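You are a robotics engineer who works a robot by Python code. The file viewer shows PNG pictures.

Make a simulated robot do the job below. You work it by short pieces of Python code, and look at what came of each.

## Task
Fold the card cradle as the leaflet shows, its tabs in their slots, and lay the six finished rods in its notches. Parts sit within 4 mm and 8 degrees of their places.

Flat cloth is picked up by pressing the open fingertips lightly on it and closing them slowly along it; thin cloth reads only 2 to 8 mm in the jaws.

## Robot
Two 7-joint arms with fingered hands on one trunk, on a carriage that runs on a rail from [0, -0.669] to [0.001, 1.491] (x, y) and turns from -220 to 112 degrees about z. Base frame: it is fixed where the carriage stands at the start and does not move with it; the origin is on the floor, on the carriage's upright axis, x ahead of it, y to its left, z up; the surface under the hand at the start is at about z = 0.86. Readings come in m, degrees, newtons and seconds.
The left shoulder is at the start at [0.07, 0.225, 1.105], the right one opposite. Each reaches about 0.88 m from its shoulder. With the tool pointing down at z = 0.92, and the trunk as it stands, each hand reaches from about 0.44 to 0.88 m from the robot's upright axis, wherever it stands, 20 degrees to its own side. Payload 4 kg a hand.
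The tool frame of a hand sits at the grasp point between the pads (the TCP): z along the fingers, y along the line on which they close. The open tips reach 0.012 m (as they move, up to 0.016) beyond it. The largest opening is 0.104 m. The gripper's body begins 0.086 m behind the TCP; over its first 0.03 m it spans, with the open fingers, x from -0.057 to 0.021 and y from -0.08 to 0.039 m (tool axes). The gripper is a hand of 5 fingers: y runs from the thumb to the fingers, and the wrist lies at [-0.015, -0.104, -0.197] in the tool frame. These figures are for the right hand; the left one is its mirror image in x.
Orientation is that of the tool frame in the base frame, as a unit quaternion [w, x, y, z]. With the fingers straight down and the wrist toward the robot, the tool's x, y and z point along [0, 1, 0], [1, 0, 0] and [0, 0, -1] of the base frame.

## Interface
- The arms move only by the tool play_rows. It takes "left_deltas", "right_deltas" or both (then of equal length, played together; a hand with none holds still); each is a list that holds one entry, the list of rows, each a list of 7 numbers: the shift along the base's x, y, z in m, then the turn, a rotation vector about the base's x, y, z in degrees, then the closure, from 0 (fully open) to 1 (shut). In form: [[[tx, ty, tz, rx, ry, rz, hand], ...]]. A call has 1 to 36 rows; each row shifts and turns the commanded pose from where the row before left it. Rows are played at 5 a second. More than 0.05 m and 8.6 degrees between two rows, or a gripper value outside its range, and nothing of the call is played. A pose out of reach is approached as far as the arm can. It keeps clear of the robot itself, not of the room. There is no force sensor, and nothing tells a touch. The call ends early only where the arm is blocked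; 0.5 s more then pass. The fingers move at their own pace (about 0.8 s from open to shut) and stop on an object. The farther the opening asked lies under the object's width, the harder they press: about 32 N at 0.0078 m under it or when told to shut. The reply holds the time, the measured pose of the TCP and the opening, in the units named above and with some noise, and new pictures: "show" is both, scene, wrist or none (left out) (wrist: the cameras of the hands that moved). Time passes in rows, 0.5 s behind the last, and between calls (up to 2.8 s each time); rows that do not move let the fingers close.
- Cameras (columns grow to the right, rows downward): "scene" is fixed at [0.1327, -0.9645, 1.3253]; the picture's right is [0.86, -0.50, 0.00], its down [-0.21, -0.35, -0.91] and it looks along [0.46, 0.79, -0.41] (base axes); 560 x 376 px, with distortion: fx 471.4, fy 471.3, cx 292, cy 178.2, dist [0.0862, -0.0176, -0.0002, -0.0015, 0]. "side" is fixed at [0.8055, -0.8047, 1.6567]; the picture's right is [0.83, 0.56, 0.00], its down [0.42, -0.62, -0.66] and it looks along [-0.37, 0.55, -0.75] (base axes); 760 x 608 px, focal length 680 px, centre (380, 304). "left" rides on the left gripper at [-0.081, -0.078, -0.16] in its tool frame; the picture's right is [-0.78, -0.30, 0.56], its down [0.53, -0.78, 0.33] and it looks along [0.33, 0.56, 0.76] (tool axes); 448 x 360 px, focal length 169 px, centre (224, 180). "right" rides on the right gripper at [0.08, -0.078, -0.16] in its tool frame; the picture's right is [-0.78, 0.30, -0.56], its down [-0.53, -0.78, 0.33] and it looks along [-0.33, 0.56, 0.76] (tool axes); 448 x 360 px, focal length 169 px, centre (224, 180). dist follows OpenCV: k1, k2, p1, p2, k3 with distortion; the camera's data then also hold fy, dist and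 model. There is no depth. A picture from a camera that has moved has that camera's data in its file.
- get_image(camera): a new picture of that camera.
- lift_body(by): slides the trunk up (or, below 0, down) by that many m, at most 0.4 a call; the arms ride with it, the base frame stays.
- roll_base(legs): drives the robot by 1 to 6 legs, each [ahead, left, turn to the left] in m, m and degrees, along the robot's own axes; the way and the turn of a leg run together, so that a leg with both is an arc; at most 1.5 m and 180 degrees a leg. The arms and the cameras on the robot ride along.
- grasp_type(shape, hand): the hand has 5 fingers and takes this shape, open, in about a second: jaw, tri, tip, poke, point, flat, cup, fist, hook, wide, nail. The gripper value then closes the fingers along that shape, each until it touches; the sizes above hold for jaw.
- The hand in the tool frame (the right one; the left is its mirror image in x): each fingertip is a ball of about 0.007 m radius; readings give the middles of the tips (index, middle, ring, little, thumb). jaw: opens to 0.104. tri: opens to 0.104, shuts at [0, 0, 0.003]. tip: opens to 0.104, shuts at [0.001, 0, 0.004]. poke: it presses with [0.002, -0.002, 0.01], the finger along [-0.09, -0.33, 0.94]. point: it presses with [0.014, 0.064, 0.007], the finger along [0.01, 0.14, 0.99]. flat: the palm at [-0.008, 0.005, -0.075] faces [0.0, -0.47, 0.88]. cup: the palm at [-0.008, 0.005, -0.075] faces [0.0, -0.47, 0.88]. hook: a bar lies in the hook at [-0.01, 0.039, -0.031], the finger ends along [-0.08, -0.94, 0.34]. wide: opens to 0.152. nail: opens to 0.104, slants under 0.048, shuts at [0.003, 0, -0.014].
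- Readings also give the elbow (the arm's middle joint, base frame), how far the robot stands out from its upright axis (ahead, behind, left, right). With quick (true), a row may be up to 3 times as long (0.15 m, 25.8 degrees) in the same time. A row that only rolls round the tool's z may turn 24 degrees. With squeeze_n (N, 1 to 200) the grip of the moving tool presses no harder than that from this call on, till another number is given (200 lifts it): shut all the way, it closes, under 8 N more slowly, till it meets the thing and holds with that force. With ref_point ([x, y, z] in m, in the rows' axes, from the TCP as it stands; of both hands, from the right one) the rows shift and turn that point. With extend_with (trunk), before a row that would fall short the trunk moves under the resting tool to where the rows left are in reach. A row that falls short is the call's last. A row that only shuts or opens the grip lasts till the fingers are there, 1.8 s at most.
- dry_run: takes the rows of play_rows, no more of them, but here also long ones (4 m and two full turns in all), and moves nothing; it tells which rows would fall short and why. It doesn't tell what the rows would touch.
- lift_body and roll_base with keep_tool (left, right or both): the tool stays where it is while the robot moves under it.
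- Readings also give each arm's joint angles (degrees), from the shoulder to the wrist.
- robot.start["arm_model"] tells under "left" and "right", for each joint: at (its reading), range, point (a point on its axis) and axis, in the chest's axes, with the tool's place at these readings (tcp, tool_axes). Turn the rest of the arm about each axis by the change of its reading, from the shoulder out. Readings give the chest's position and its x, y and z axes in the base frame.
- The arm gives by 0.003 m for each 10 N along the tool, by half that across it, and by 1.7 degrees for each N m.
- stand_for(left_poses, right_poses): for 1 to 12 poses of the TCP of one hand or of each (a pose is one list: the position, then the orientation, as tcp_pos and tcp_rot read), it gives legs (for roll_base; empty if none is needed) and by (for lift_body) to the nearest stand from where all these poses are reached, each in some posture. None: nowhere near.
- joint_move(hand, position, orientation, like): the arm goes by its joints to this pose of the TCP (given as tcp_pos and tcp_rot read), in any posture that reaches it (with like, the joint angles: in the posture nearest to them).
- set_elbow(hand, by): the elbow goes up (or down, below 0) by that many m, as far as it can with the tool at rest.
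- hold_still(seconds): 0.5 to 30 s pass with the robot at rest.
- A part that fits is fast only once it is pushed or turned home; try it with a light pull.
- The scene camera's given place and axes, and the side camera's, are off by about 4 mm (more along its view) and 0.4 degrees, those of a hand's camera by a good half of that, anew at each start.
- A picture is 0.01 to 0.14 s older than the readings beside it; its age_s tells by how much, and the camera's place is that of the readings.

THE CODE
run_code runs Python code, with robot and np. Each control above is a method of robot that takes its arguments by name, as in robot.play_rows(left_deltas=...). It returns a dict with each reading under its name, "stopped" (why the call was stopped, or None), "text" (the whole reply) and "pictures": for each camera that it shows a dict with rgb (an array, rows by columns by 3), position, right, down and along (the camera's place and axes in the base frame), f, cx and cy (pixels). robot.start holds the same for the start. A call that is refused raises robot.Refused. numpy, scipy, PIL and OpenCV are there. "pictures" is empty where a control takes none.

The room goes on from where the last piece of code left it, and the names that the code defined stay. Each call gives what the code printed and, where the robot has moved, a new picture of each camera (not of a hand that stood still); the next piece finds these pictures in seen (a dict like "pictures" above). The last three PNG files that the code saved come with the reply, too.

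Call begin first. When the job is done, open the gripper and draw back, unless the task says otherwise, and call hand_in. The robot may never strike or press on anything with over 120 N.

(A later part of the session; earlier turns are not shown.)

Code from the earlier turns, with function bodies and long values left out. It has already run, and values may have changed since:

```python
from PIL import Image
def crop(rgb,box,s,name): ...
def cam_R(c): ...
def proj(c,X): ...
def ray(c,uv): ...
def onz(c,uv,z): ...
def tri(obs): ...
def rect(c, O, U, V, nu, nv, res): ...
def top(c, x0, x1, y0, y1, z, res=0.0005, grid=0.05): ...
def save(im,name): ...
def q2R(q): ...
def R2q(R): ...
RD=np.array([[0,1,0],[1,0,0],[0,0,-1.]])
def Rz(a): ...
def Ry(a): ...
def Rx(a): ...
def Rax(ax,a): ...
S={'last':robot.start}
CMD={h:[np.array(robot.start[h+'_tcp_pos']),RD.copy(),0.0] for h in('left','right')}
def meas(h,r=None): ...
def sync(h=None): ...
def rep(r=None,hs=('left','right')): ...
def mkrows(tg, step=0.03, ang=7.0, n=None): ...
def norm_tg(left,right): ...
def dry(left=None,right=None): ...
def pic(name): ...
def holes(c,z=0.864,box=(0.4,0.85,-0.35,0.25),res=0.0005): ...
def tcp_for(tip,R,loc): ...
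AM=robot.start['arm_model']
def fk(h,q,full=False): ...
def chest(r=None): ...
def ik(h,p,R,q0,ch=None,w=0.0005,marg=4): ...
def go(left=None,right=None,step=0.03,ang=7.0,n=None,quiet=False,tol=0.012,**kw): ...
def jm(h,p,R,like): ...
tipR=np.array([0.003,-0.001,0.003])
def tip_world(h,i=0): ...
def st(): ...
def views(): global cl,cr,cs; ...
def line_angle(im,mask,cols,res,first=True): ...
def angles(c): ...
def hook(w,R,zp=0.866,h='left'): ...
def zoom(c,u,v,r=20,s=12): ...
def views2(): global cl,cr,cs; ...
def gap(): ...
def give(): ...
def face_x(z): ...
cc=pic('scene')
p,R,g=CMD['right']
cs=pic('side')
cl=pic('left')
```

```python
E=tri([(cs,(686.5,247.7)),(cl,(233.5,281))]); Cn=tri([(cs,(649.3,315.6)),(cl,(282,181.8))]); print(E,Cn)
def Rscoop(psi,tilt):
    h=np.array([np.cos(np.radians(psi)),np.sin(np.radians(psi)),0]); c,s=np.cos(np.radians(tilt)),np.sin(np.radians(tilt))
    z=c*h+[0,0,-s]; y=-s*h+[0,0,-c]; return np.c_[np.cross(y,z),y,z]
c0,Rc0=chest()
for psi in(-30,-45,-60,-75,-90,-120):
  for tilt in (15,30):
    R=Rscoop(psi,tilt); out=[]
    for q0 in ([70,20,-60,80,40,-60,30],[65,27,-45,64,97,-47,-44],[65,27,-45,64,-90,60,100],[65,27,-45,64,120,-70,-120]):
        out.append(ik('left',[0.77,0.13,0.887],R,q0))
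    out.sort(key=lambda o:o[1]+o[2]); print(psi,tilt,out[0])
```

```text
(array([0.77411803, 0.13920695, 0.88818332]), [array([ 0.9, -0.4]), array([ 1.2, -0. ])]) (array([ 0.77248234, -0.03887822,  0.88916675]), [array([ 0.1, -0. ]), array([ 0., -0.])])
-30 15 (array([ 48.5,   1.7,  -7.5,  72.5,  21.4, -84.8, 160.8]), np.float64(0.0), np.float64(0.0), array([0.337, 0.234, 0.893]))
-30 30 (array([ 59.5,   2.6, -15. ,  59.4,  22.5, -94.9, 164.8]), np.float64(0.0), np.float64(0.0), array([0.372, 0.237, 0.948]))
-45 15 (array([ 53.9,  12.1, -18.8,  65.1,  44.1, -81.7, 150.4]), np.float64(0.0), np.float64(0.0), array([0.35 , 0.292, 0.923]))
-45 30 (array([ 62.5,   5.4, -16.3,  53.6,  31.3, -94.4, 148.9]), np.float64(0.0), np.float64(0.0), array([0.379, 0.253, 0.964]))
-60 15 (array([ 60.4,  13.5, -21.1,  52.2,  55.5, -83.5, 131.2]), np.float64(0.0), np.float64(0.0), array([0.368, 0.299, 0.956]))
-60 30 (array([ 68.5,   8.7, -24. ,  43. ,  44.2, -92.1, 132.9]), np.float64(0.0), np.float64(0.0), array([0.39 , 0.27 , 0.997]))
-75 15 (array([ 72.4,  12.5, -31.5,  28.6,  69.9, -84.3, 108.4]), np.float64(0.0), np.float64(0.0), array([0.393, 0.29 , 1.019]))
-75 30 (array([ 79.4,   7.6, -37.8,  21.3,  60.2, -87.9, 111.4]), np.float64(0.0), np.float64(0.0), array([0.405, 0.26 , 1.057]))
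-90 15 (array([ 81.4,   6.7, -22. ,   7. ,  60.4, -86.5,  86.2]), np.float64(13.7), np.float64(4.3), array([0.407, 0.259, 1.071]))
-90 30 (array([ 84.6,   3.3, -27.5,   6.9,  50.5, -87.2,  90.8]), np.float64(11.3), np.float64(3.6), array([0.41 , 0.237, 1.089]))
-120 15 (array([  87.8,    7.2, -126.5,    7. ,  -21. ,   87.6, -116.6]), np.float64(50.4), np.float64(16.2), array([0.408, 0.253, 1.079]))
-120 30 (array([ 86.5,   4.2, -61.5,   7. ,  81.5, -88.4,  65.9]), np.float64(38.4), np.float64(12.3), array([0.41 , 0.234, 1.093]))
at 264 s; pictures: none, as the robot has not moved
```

```python
RS=Rscoop(-60,30)
p,R,g=CMD['left']
go(left=([0.70,0.20,1.03],R,0))
S['last']=robot.grasp_type(shape='tip',hand='left')
print(S['last']['left_fingertips'])
q=ik('left',[0.72,0.21,0.97],RS,[68.5,8.7,-24,43,44,-92,133]); print(q)
jm('left',[0.72,0.21,0.97],RS,q[0])
go(left=(None,None,0.76)); S['last']=robot.hold_still(seconds=0.6); rep(); print(S['last']['left_fingertips'])
```

```text
left p [0.6979 0.201  1.0297] err mm [-2.1  1.  -0.3] rot err [ 0.1 -0.1  0.2] w 0.0001 q [64.1, 42.2, -38.4, 75.3, 104.2, -56.4, -41.3] elb [0.3109, 0.4441, 1.0067]
t 265.5 stopped None chest [-0.0009, -0.0004, 1.1054]
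[[0.0004, 0.0564, 0.0029], [0.0075, -0.003, -0.0473], [0.0251, -0.0071, -0.0549], [0.0358, -0.0084, -0.062], [0.0001, -0.057, 0.0015]]
(array([  66.8,   19.5,  -18.9,   61.9,   49.5, -108.2,  136.2]), np.float64(0.0), np.float64(0.0), array([0.373, 0.332, 0.996]))
left p [0.7199 0.2093 0.9689] err mm [-0.1 -0.7 -1.1] rot err [-0.2 -0.2  0.2] w 0.1015 q [69.2, 24.9, -29.7, 62.5, 60.4, -103.2, 140.2] elb [0.366, 0.3607, 1.01]
t 270.7 stopped None chest [0.0004, 0.0, 1.105]
left p [0.72   0.2091 0.9692] err mm [ 0.  -0.9 -0.8] rot err [-0.2 -0.2  0.2] w 0.0201 q [69.2, 24.9, -29.7, 62.4, 60.4, -103.2, 140.1] elb [0.366, 0.3607, 1.01]
t 272.7 stopped None chest [0.0005, -0.0001, 1.105]
left p [0.72   0.2091 0.9692] err mm [ 0.  -0.9 -0.8] rot err [-0.2 -0.2  0.2] w 0.0228 q [69.2, 24.9, -29.7, 62.4, 60.4, -103.2, 140.1] elb [0.366, 0.3607, 1.01]
right p [ 0.792  -0.2433  1.0054] err mm [ 0.5 -0.2  0.2] rot err [-0.3  0.1  0.2] w 0.0 q [58.7, 40.4, -49.6, 85.6, 5.6, -33.3, 55.4] elb [0.3051, -0.435, 0.976]
t 273.3 stopped None chest [0.0005, -0.0001, 1.105]
[[-0.0001, 0.0202, 0.0042], [0.0096, -0.0036, -0.0469], [0.0251, -0.0071, -0.0549], [0.0371, -0.0081, -0.062], [-0.0013, -0.02, 0.0032]]
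at 273 s; pictures: scene, left, side
```

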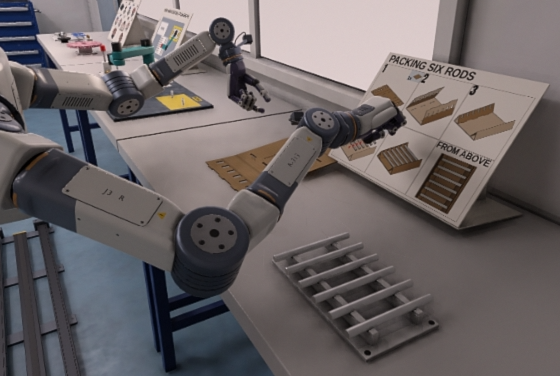

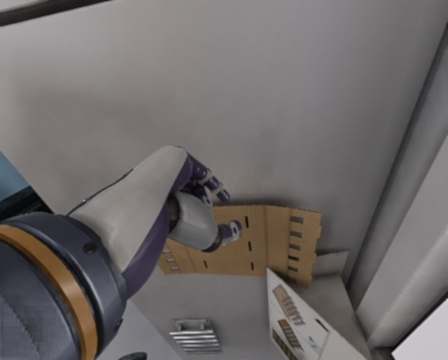

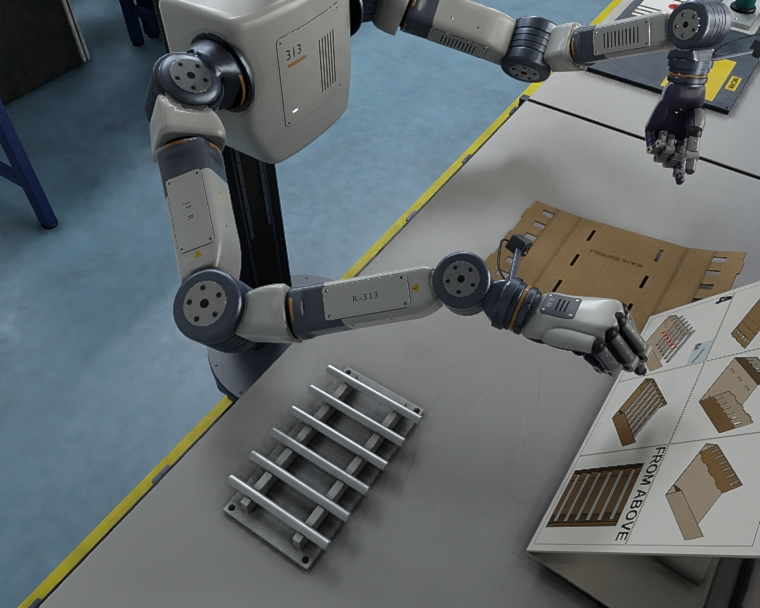

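```python
go(left=[([0.755,0.175,0.92],RS,0.76),([0.758,0.165,0.891],RS,0.76)],step=0.02)
S['last']=robot.hold_still(seconds=0.5); print(tip_world('left',0),tip_world('left',4))
cl=pic('left'); cs=pic('side')
crop(cl['rgb'],(170,150,380,360),5,'a.png'); crop(cs['rgb'],(600,150,760,330),6,'b.png')
```

```text
left p [0.7579 0.1643 0.8911] err mm [-0.1 -0.7  0.1] rot err [-0.1 -0.1  0. ] w 0.023 q [67.8, 16.8, -32.7, 49.1, 55.4, -91.8, 135.2] elb [0.3813, 0.3131, 0.9963]
t 275.6 stopped None chest [0.0004, -0.0002, 1.105]
[0.75478905 0.17018316 0.87138265] [0.76540417 0.15425779 0.90676883]
at 276 s; pictures: scene, left, side, a.png, b.png
```

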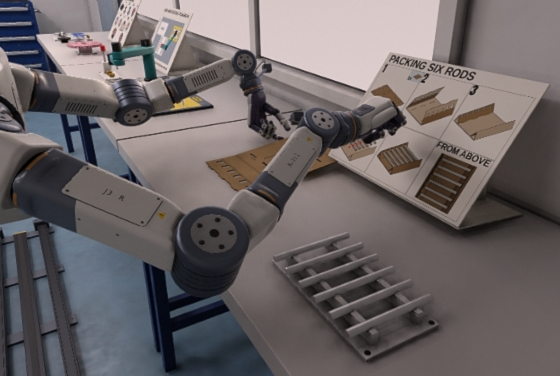

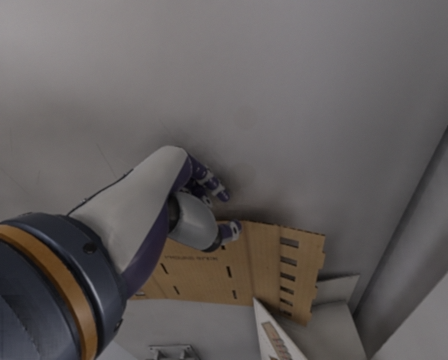

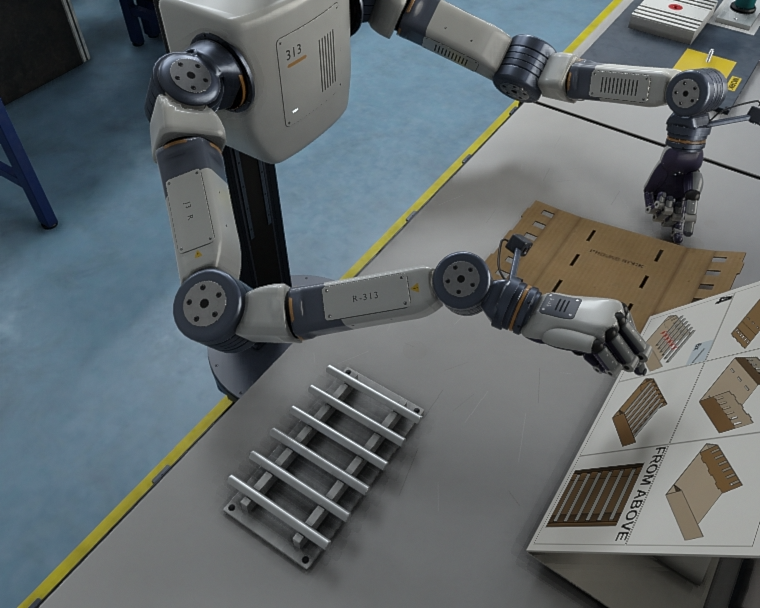

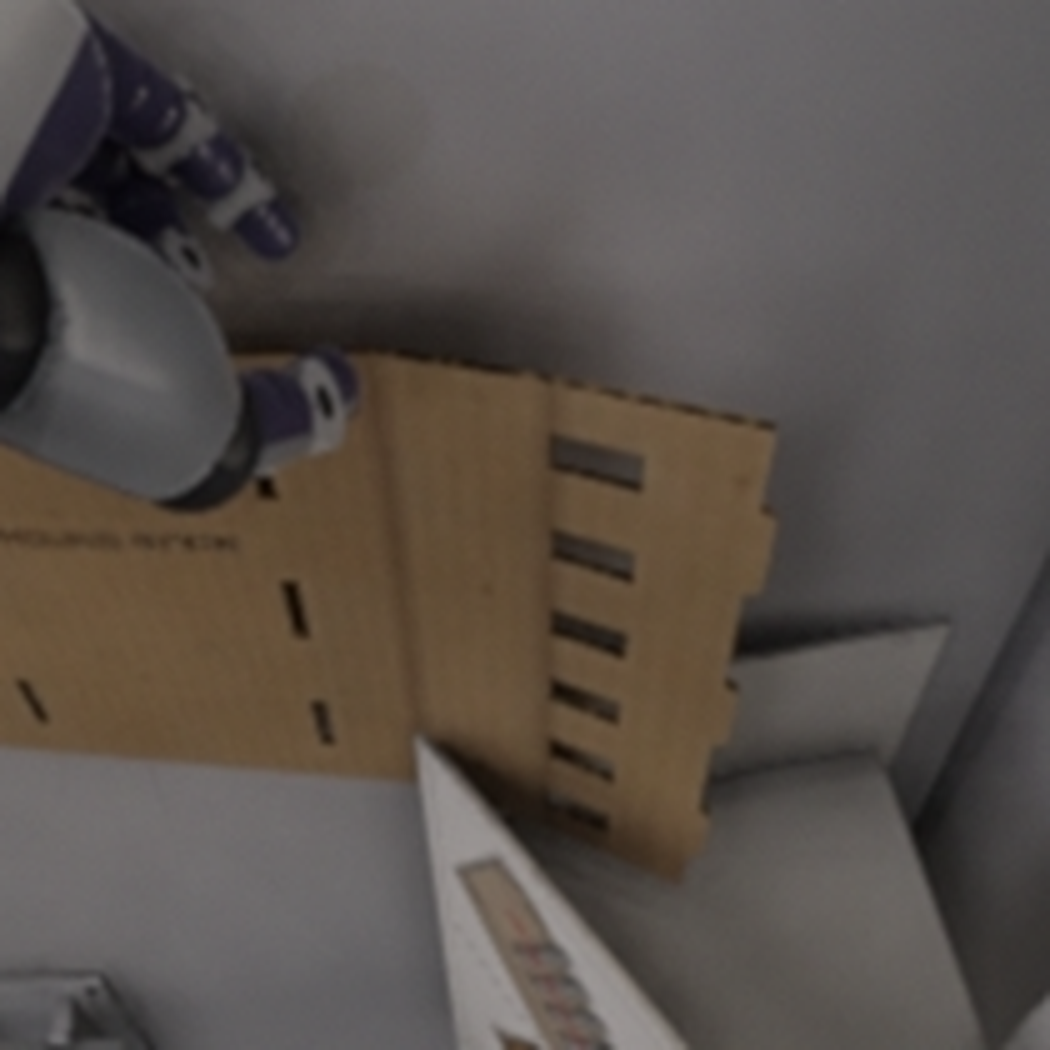

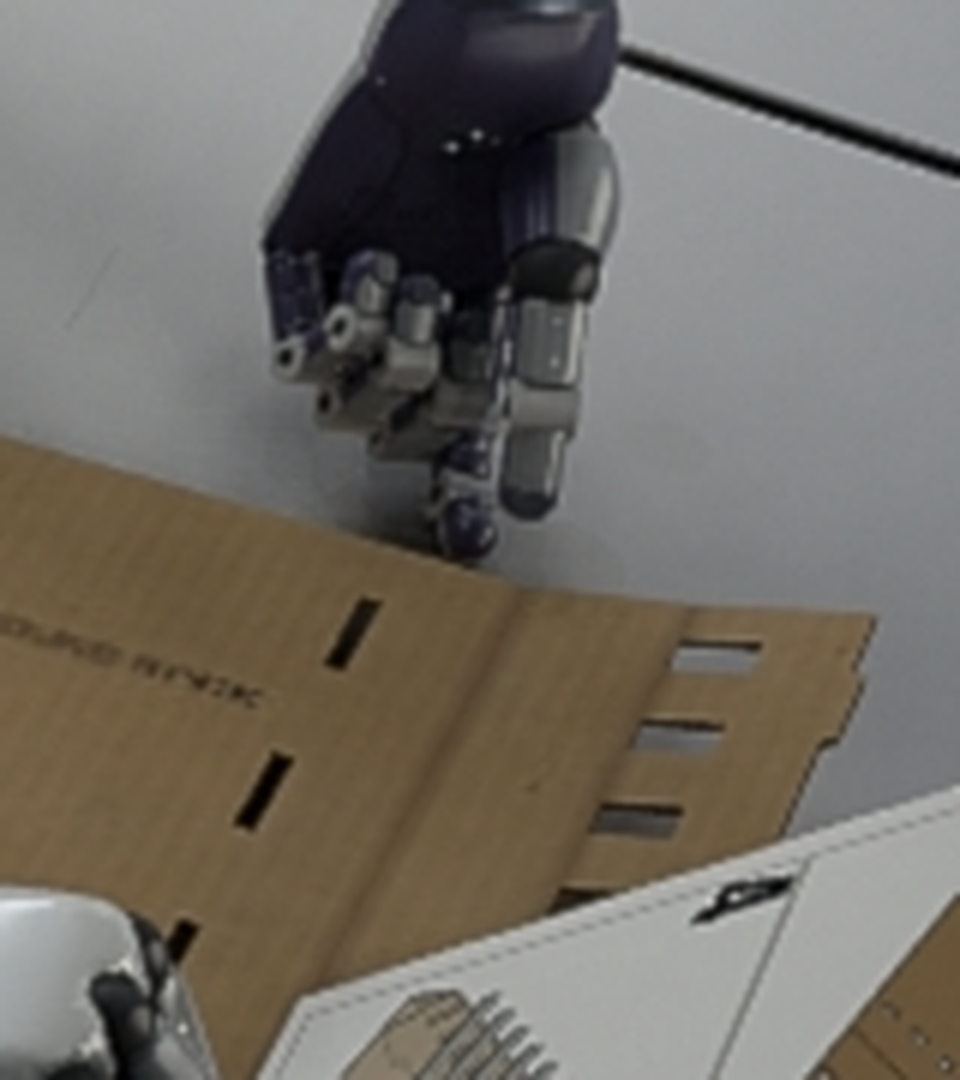

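```python
go(left=([0.768,0.120,0.8905],RS,0.76),step=0.01)
cl0=pic('left'); cs0=pic('side')
go(left=([0.769,0.120,0.912],RS,0.76),step=0.004)
S['last']=robot.hold_still(seconds=0.5); print(tip_world('left',0),tip_world('left',4)); rep()
cl=pic('left'); cs=pic('side')
def two(a,b,box,s,name):
    ims=[np.array(Image.fromarray(c['rgb']).crop(box).resize((int((box[2]-box[0])*s),int((box[3]-box[1])*s)),Image.LANCZOS)) for c in(a,b)]
    save(np.hstack(ims),name)
two(cl0,cl,(170,150,380,360),3.5,'a.png'); two(cs0,cs,(470,180,760,600),2.5,'b.png')
```

```text
left p [0.7664 0.1198 0.8904] err mm [-1.6 -0.2 -0.1] rot err [-0.1 -0.  -0. ] w 0.023 q [69.9, 11.4, -33.7, 44.5, 53.3, -89.6, 136.8] elb [0.3923, 0.2796, 1.0035]
t 278.3 stopped None chest [0.0005, -0.0002, 1.105]
left p [0.7692 0.1201 0.9122] err mm [0.2 0.1 0.2] rot err [-0.1 -0.1  0. ] w 0.0255 q [71.9, 11.2, -33.3, 44.1, 53.4, -91.4, 137.2] elb [0.3953, 0.2815, 1.0169]
t 279.8 stopped None chest [0.0006, -0.0002, 1.105]
[0.76600194 0.12525592 0.89289735] [0.77668737 0.10992234 0.92775352]
left p [0.7692 0.1203 0.912 ] err mm [0.2 0.3 0. ] rot err [-0.1 -0.1  0. ] w 0.0255 q [71.9, 11.2, -33.3, 44.2, 53.4, -91.4, 137.2] elb [0.3953, 0.2815, 1.0169]
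right p [ 0.7921 -0.2433  1.0053] err mm [ 0.6 -0.2  0.1] rot err [-0.2 -0.1  0.1] w 0.0 q [58.7, 40.4, -49.6, 85.6, 5.6, -33.3, 55.4] elb [0.3051, -0.435, 0.976]
t 280.3 stopped None chest [0.0006, -0.0001, 1.105]
at 280 s; pictures: scene, left, side, a.png, b.png
```

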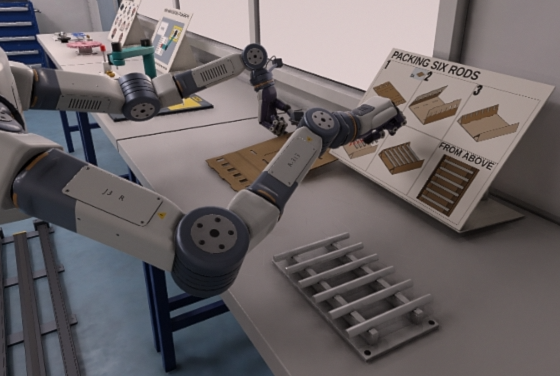

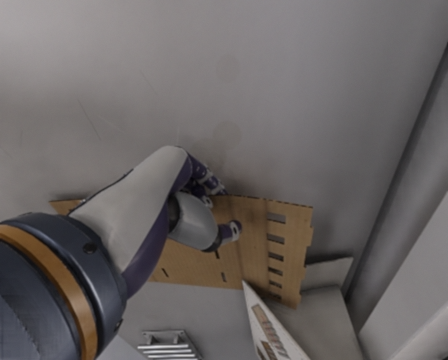

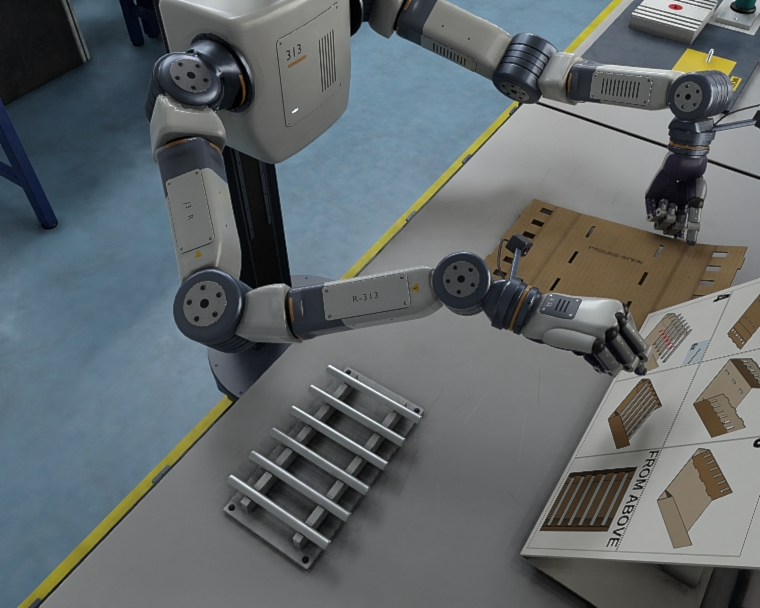

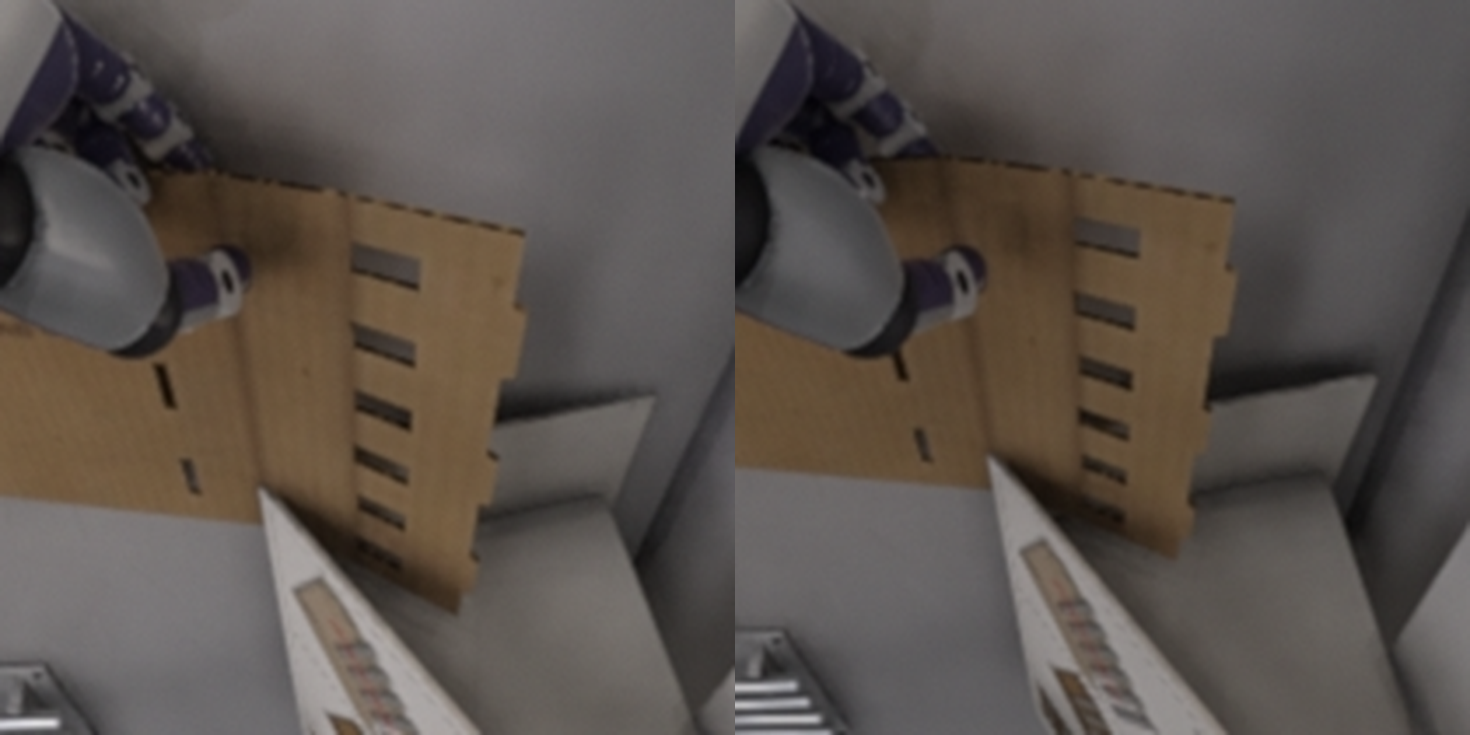

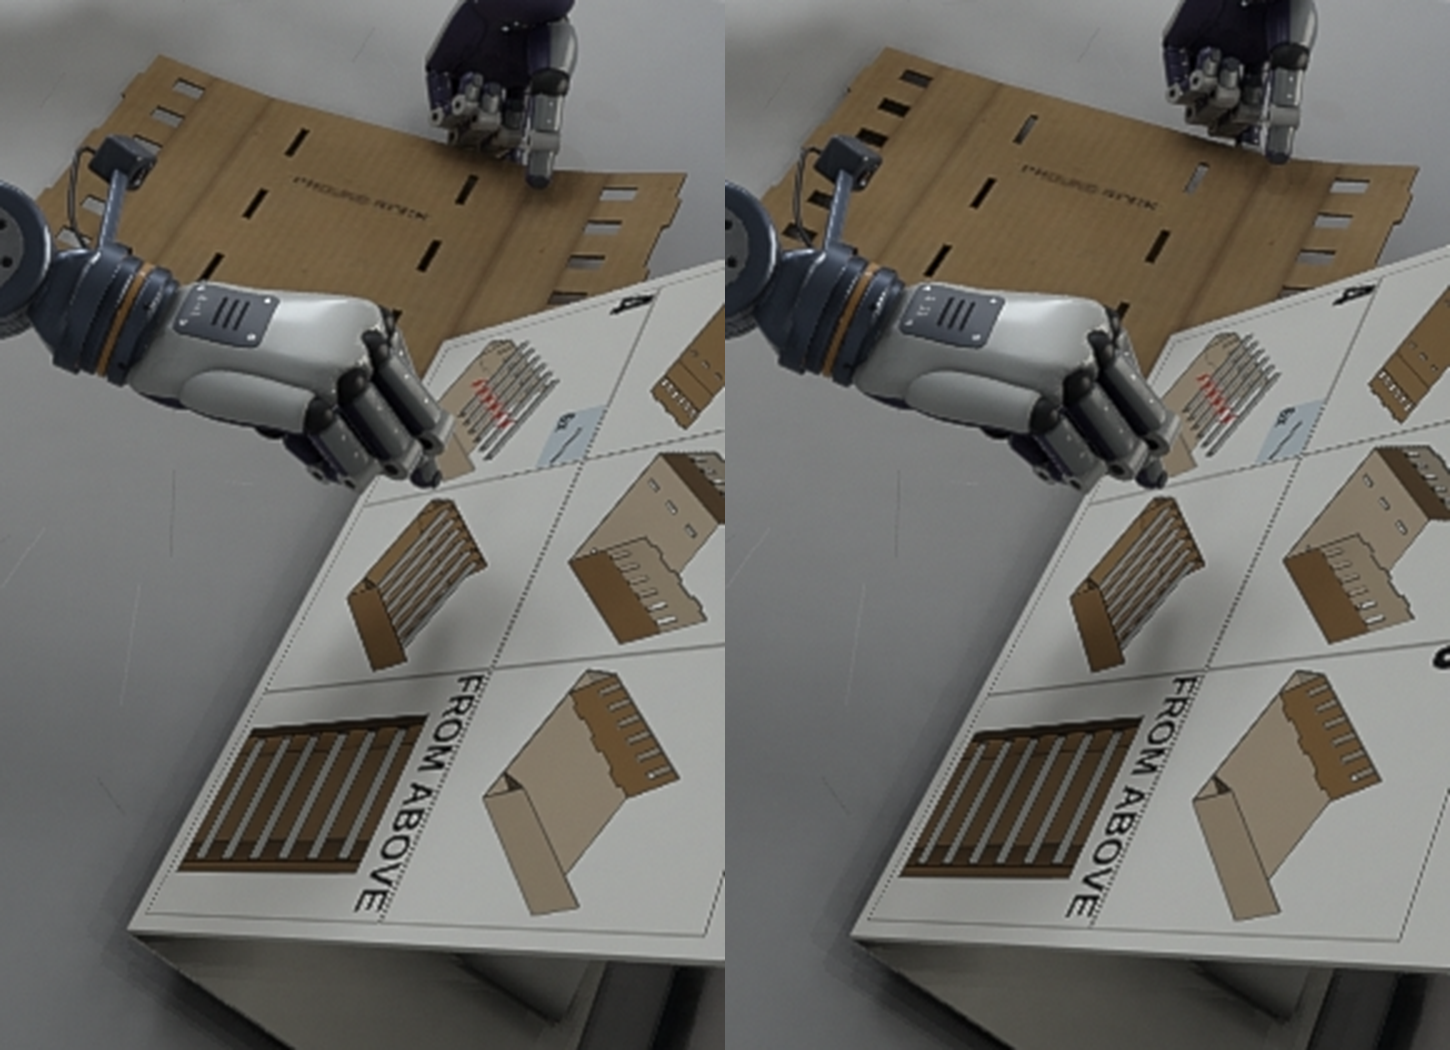

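```python
go(left=([0.769,0.120,0.898],RS,0.76),step=0.004,quiet=True)
go(left=([0.766,0.1225,0.889],RS,0.97),n=6,quiet=True,squeeze_n=200)
go(left=(None,None,1.0)); S['last']=robot.hold_still(seconds=0.5); rep(hs=['left'])
RR5=Rz(3)@Ry(-42)@RD
tg=tcp_for([0.765,-0.02,0.945],RR5,tipR)
dry(right=[([0.76,-0.2,1.0],RR5,0),(tg,RR5,0)])
go(right=[([0.76,-0.2,1.0],RR5,0),(tg+[0,0,0.03],RR5,0),(tg,RR5,0)])
cr=pic('right'); cl=pic('left'); cs=pic('side')
crop(cr['rgb'],(130,100,310,280),6,'a.png'); crop(cl['rgb'],(170,150,380,360),5,'b.png')
print(tip_world('right'),tip_world('left',0),tip_world('left',4))
```

```text
left p [0.7672 0.121  0.889 ] err mm [ 1.2 -1.5  0. ] rot err [-0.3 -0.3  0.1] w 0.0087 q [69.1, 11.8, -33.0, 45.7, 53.0, -89.9, 136.9] elb [0.3877, 0.2837, 0.9977]
t 284.4 stopped None chest [0.0006, -0.0002, 1.105]
left p [0.7672 0.121  0.889 ] err mm [ 1.2 -1.5  0. ] rot err [-0.3 -0.2 -0.1] w 0.0084 q [69.1, 11.8, -33.0, 45.7, 53.0, -89.9, 136.9] elb [0.3877, 0.2837, 0.9977]
t 284.9 stopped None chest [0.0006, -0.0001, 1.105]
every row is in reach
right fingertips at the last pose, as now bent (base frame): [[0.766, -0.021, 0.947], [0.729, -0.034, 0.981], [0.723, -0.051, 0.984], [0.717, -0.063, 0.988], [0.733, -0.019, 0.977]]
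right p [ 0.7627 -0.024   0.9482] err mm [-1.2 -0.9  0.3] rot err [-0.1 -0.   0.1] w 0.0 q [59.6, 14.6, -58.5, 82.8, -8.8, -58.2, 62.8] elb [0.3642, -0.2965, 0.9445]
t 287.2 stopped None chest [0.0005, 0.0008, 1.1057]
[ 0.76532783 -0.02205719  0.94621505] [0.76826954 0.12425765 0.88279368] [0.76783154 0.11959866 0.89235359]
at 287 s; pictures: scene, right, left, side, a.png, b.png
```

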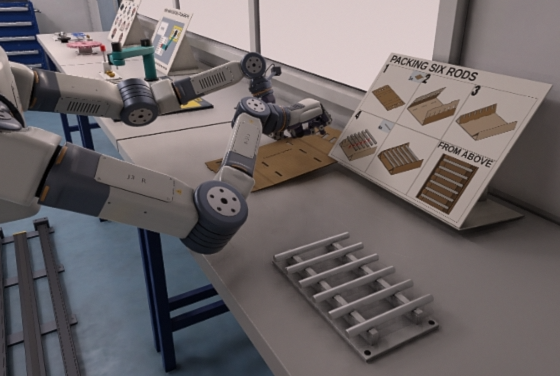

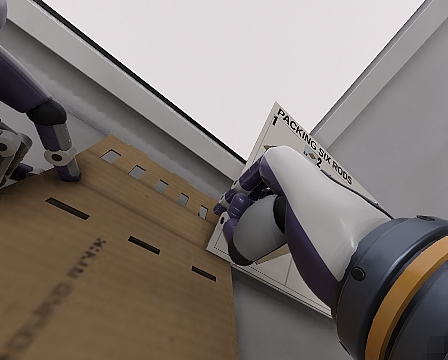

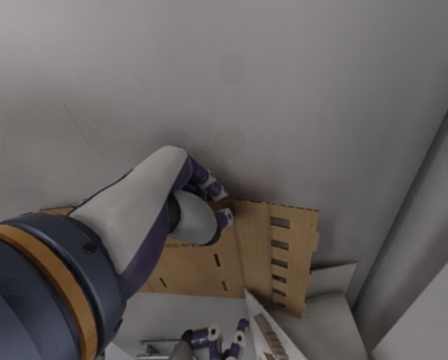

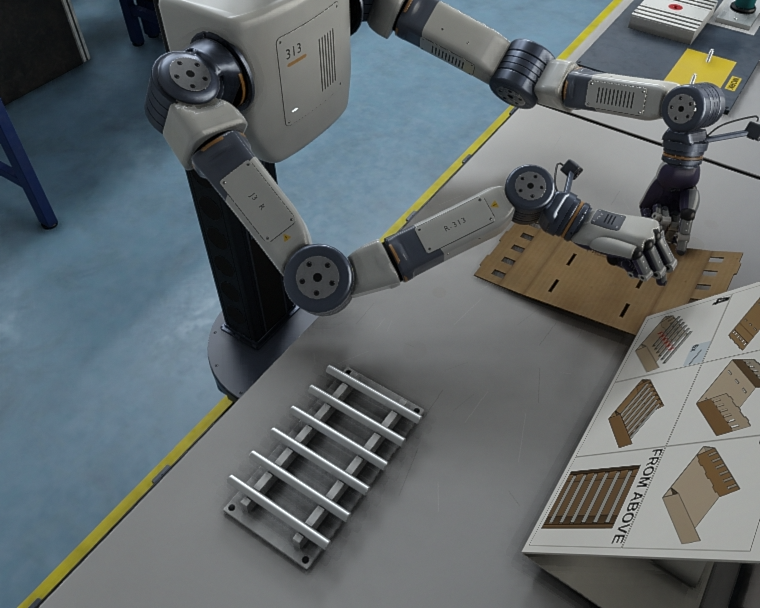

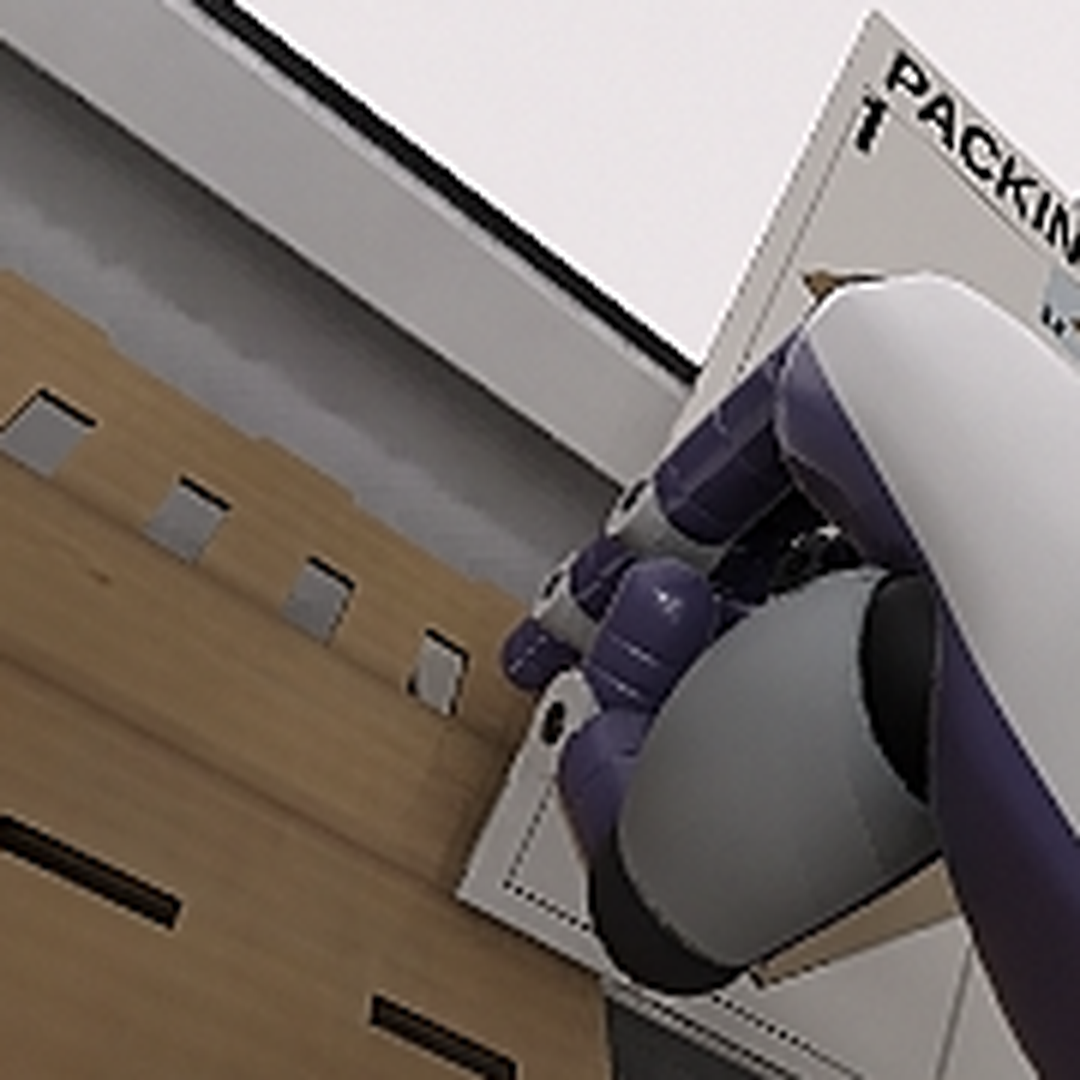

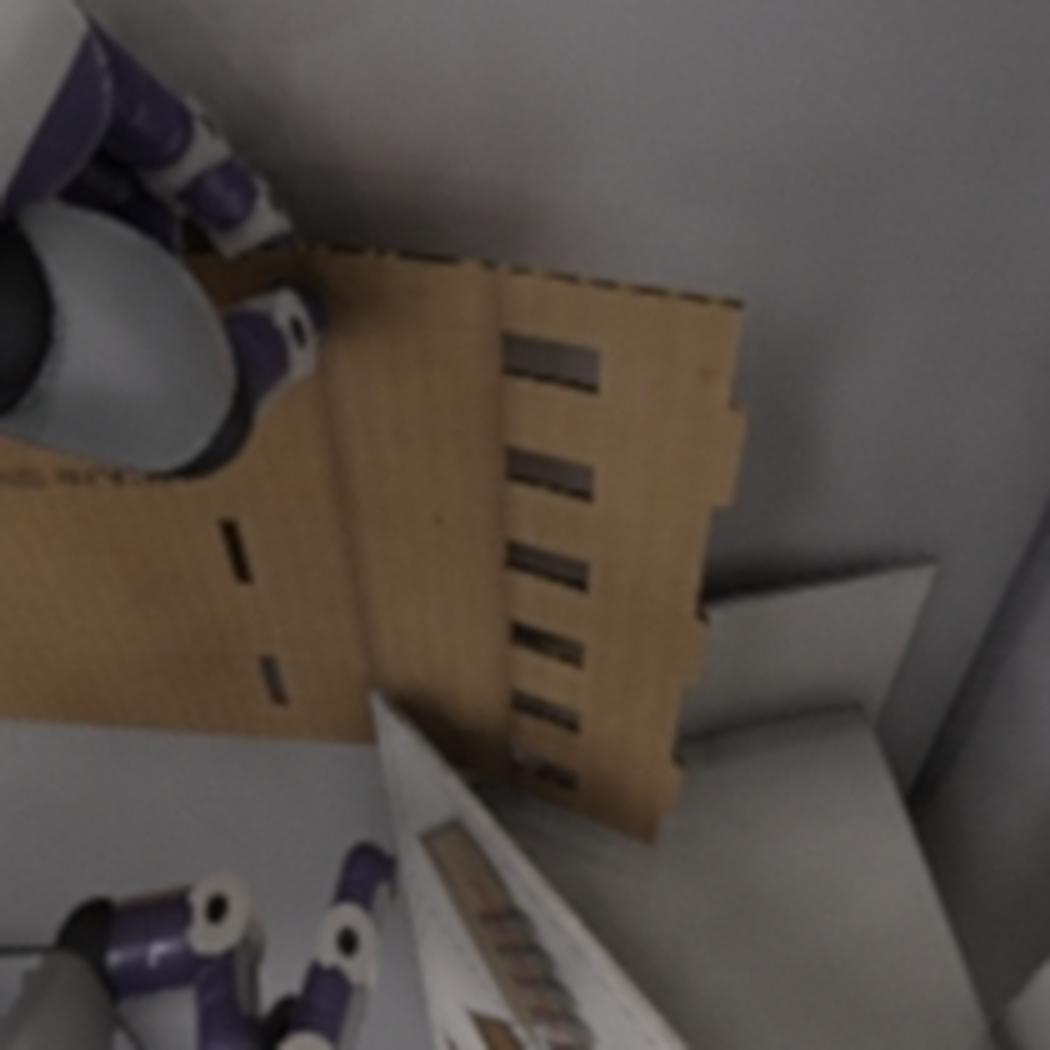

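```python
Cn=tri([(cr,(205.8,249.2)),(cl,(244.2,287.6))]); X2=tri([(cr,(230.5,262.5)),(cl,(245.2,298.6))]); print(Cn,X2)
C=Cn[0]; u=np.array([0.6,0,0.8]); nin=np.array([0.8,0,-0.6])
tip=C+0.030*u+0.004*nin+[0,0.012,0]; print(tip)
go(right=[(tcp_for(tip-0.025*nin,RR5,tipR),RR5,0),(tcp_for(tip,RR5,tipR),RR5,0)],step=0.008)
S['last']=robot.hold_still(seconds=0.5); st()
cr=pic('right'); cl=pic('left')
crop(cr['rgb'],(150,140,290,280),7,'a.png'); crop(cl['rgb'],(190,230,320,360),7,'b.png')
```

```text
(array([ 0.76948179, -0.043013  ,  0.88923809]), [array([-1.1,  0.8]), array([0.5, 1.1])]) (array([ 0.76781998, -0.08221343,  0.88903707]), [array([-1.7,  1.4]), array([0.7, 1.9])])
[ 0.79068179 -0.031013    0.91083809]
right p [ 0.7895 -0.0341  0.9136] err mm [-0.1 -0.  -0.1] rot err [-0.1  0.2  0.2] w 0.0 q [59.0, 13.9, -59.3, 75.1, -11.1, -51.0, 65.7] elb [0.3646, -0.2918, 0.9399]
t 288.9 stopped None chest [0.0012, 0.0009, 1.1041]
left tip [0.7683 0.1241 0.8827] err [ 1.2 -1.4 -0.1] | right tip [ 0.7922 -0.0339  0.9124] err [ 0.  -1.7  0.7] |
at 289 s; pictures: scene, right, side, a.png, b.png
```

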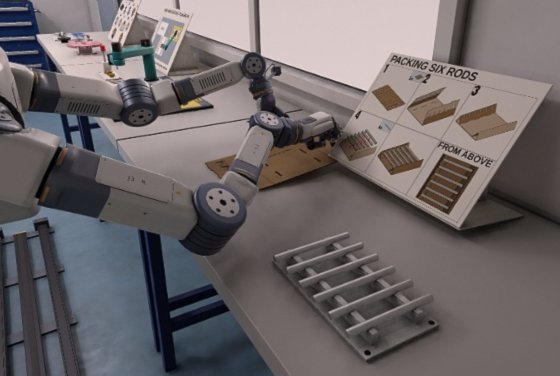

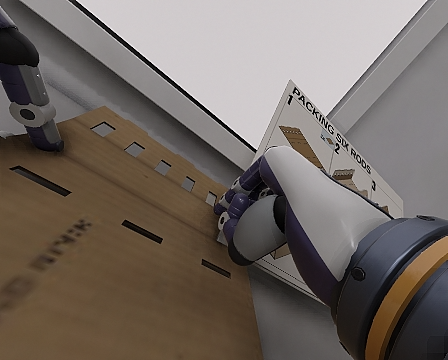

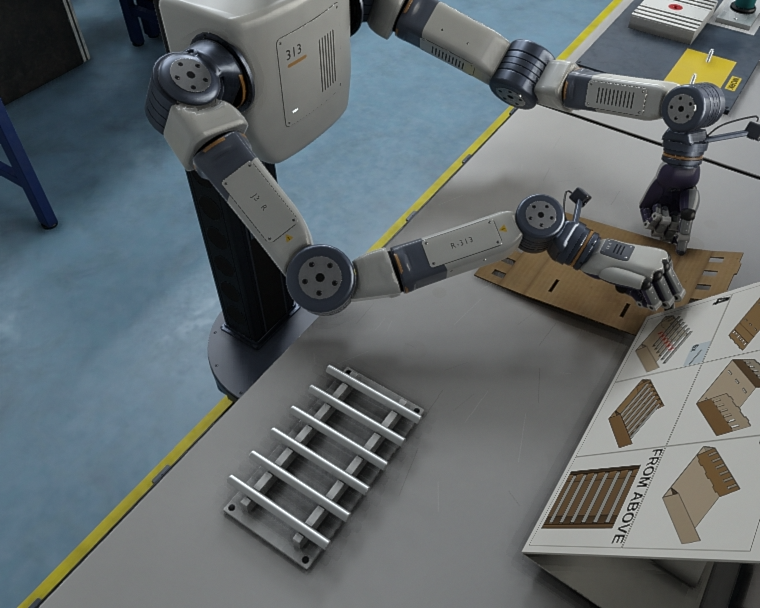

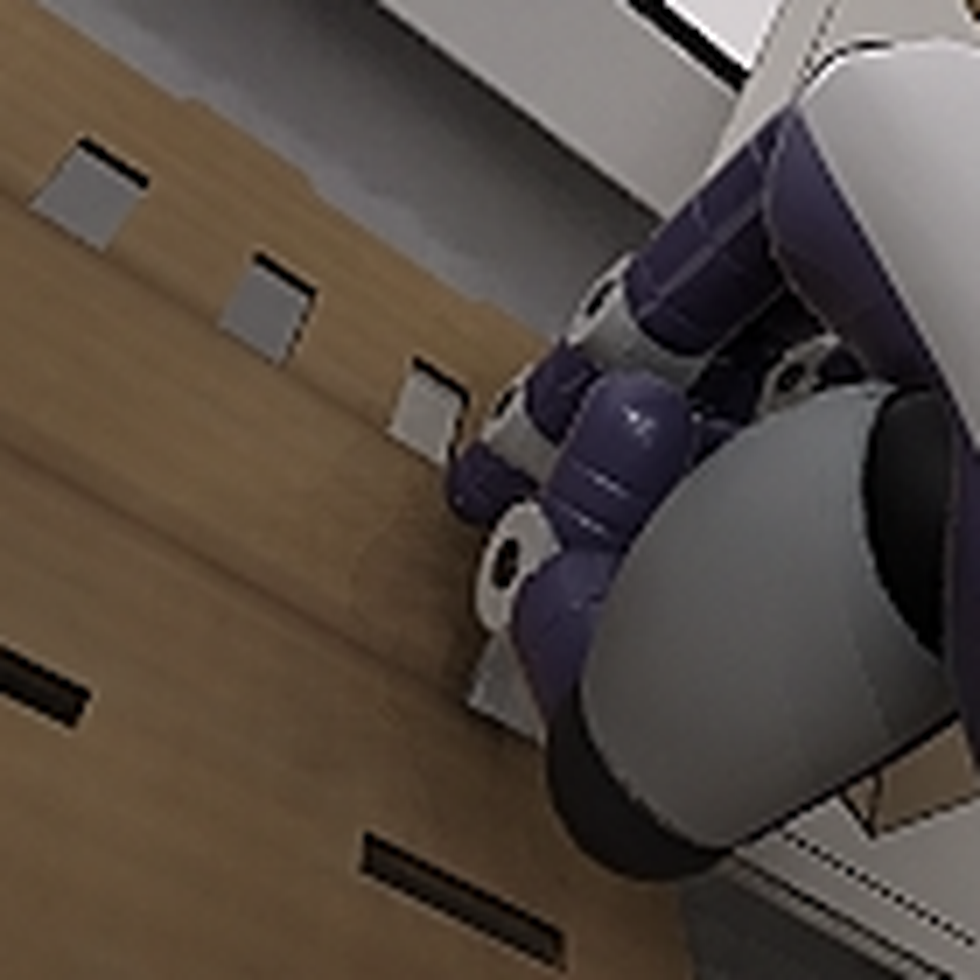

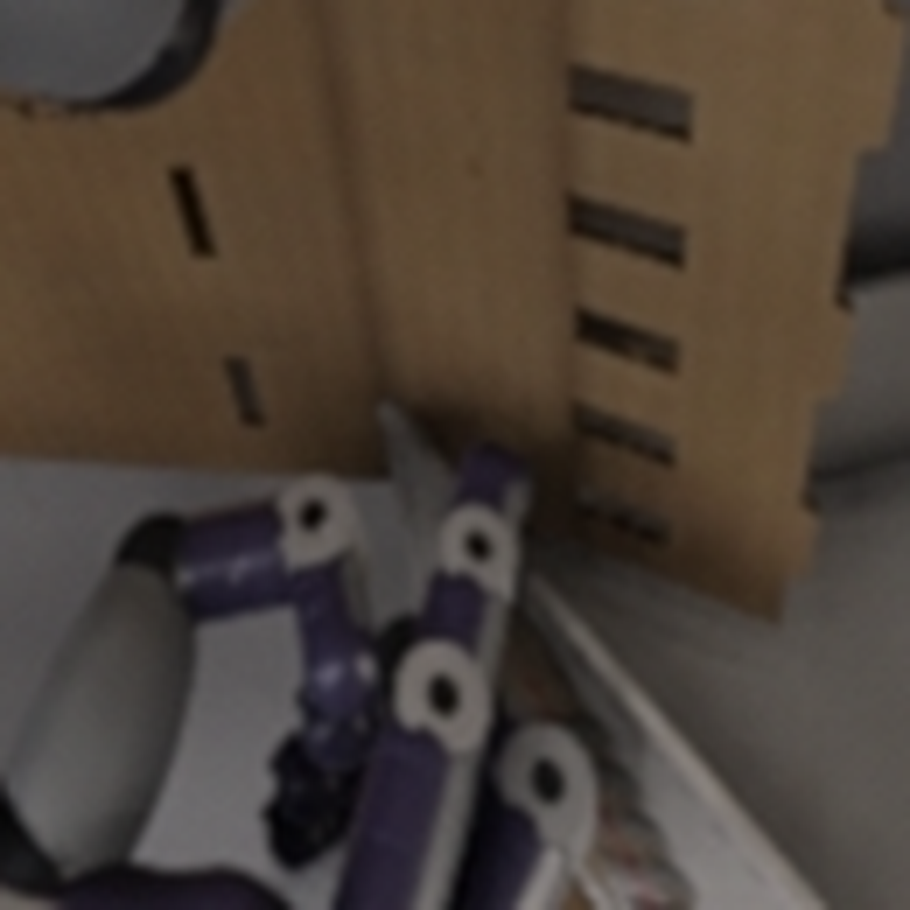

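```python
cr0=cr; cl0=cl
dcre=np.array([0.012,1,0]); dcre/=np.linalg.norm(dcre)
for i in range(8):
    p,R,g=CMD['left']
    go(left=(p+0.002*dcre,R,1),n=2,quiet=True)
    print(i,np.round(meas('left')[0],4),np.round(meas('right')[0],4),give(),S['last']['left_gripper_width'])
    if abs(give()[0])>10: break
cr=pic('right'); cl=pic('left'); cs=pic('side')
two(cr0,cr,(20,80,290,300),3,'a.png'); two(cl0,cl,(170,160,380,360),3.5,'b.png')
```

```text
0 [0.7672 0.124  0.8888] [ 0.7892 -0.0362  0.9142] (np.float64(1.6), array([ 1.2, -0.5, -0.2]), array([-0.4, -2.1,  0.5])) 0.0088
1 [0.7656 0.1266 0.8887] [ 0.7893 -0.0361  0.9142] (np.float64(2.1), array([-0.4,  0.1, -0.3]), array([-0.3, -2. ,  0.5])) 0.0089
2 [0.7657 0.1284 0.8894] [ 0.7892 -0.0357  0.9142] (np.float64(1.5), array([-0.4, -0.1,  0.4]), array([-0.4, -1.6,  0.5])) 0.0089
3 [0.767  0.1286 0.8889] [ 0.788  -0.0332  0.913 ] (np.float64(-2.8), array([ 0.9, -1.9, -0.1]), array([-1.6,  0.9, -0.7])) 0.0089
4 [0.7657 0.1297 0.8893] [ 0.7882 -0.0331  0.9138] (np.float64(-3.8), array([-0.4, -2.8,  0.3]), array([-1.4,  1. ,  0.1])) 0.0084
5 [0.7671 0.1306 0.8893] [ 0.788  -0.0324  0.9134] (np.float64(-5.6), array([ 1. , -3.9,  0.3]), array([-1.6,  1.7, -0.3])) 0.0083
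6 [0.7662 0.1333 0.89  ] [ 0.7881 -0.0329  0.9142] (np.float64(-4.4), array([ 0. , -3.2,  1. ]), array([-1.5,  1.2,  0.5])) 0.0083
7 [0.7667 0.1338 0.8899] [ 0.7884 -0.0327  0.9143] (np.float64(-6.1), array([ 0.5, -4.7,  0.9]), array([-1.2,  1.4,  0.6])) 0.0083
at 296 s; pictures: scene, right, left, side, a.png, b.png
```

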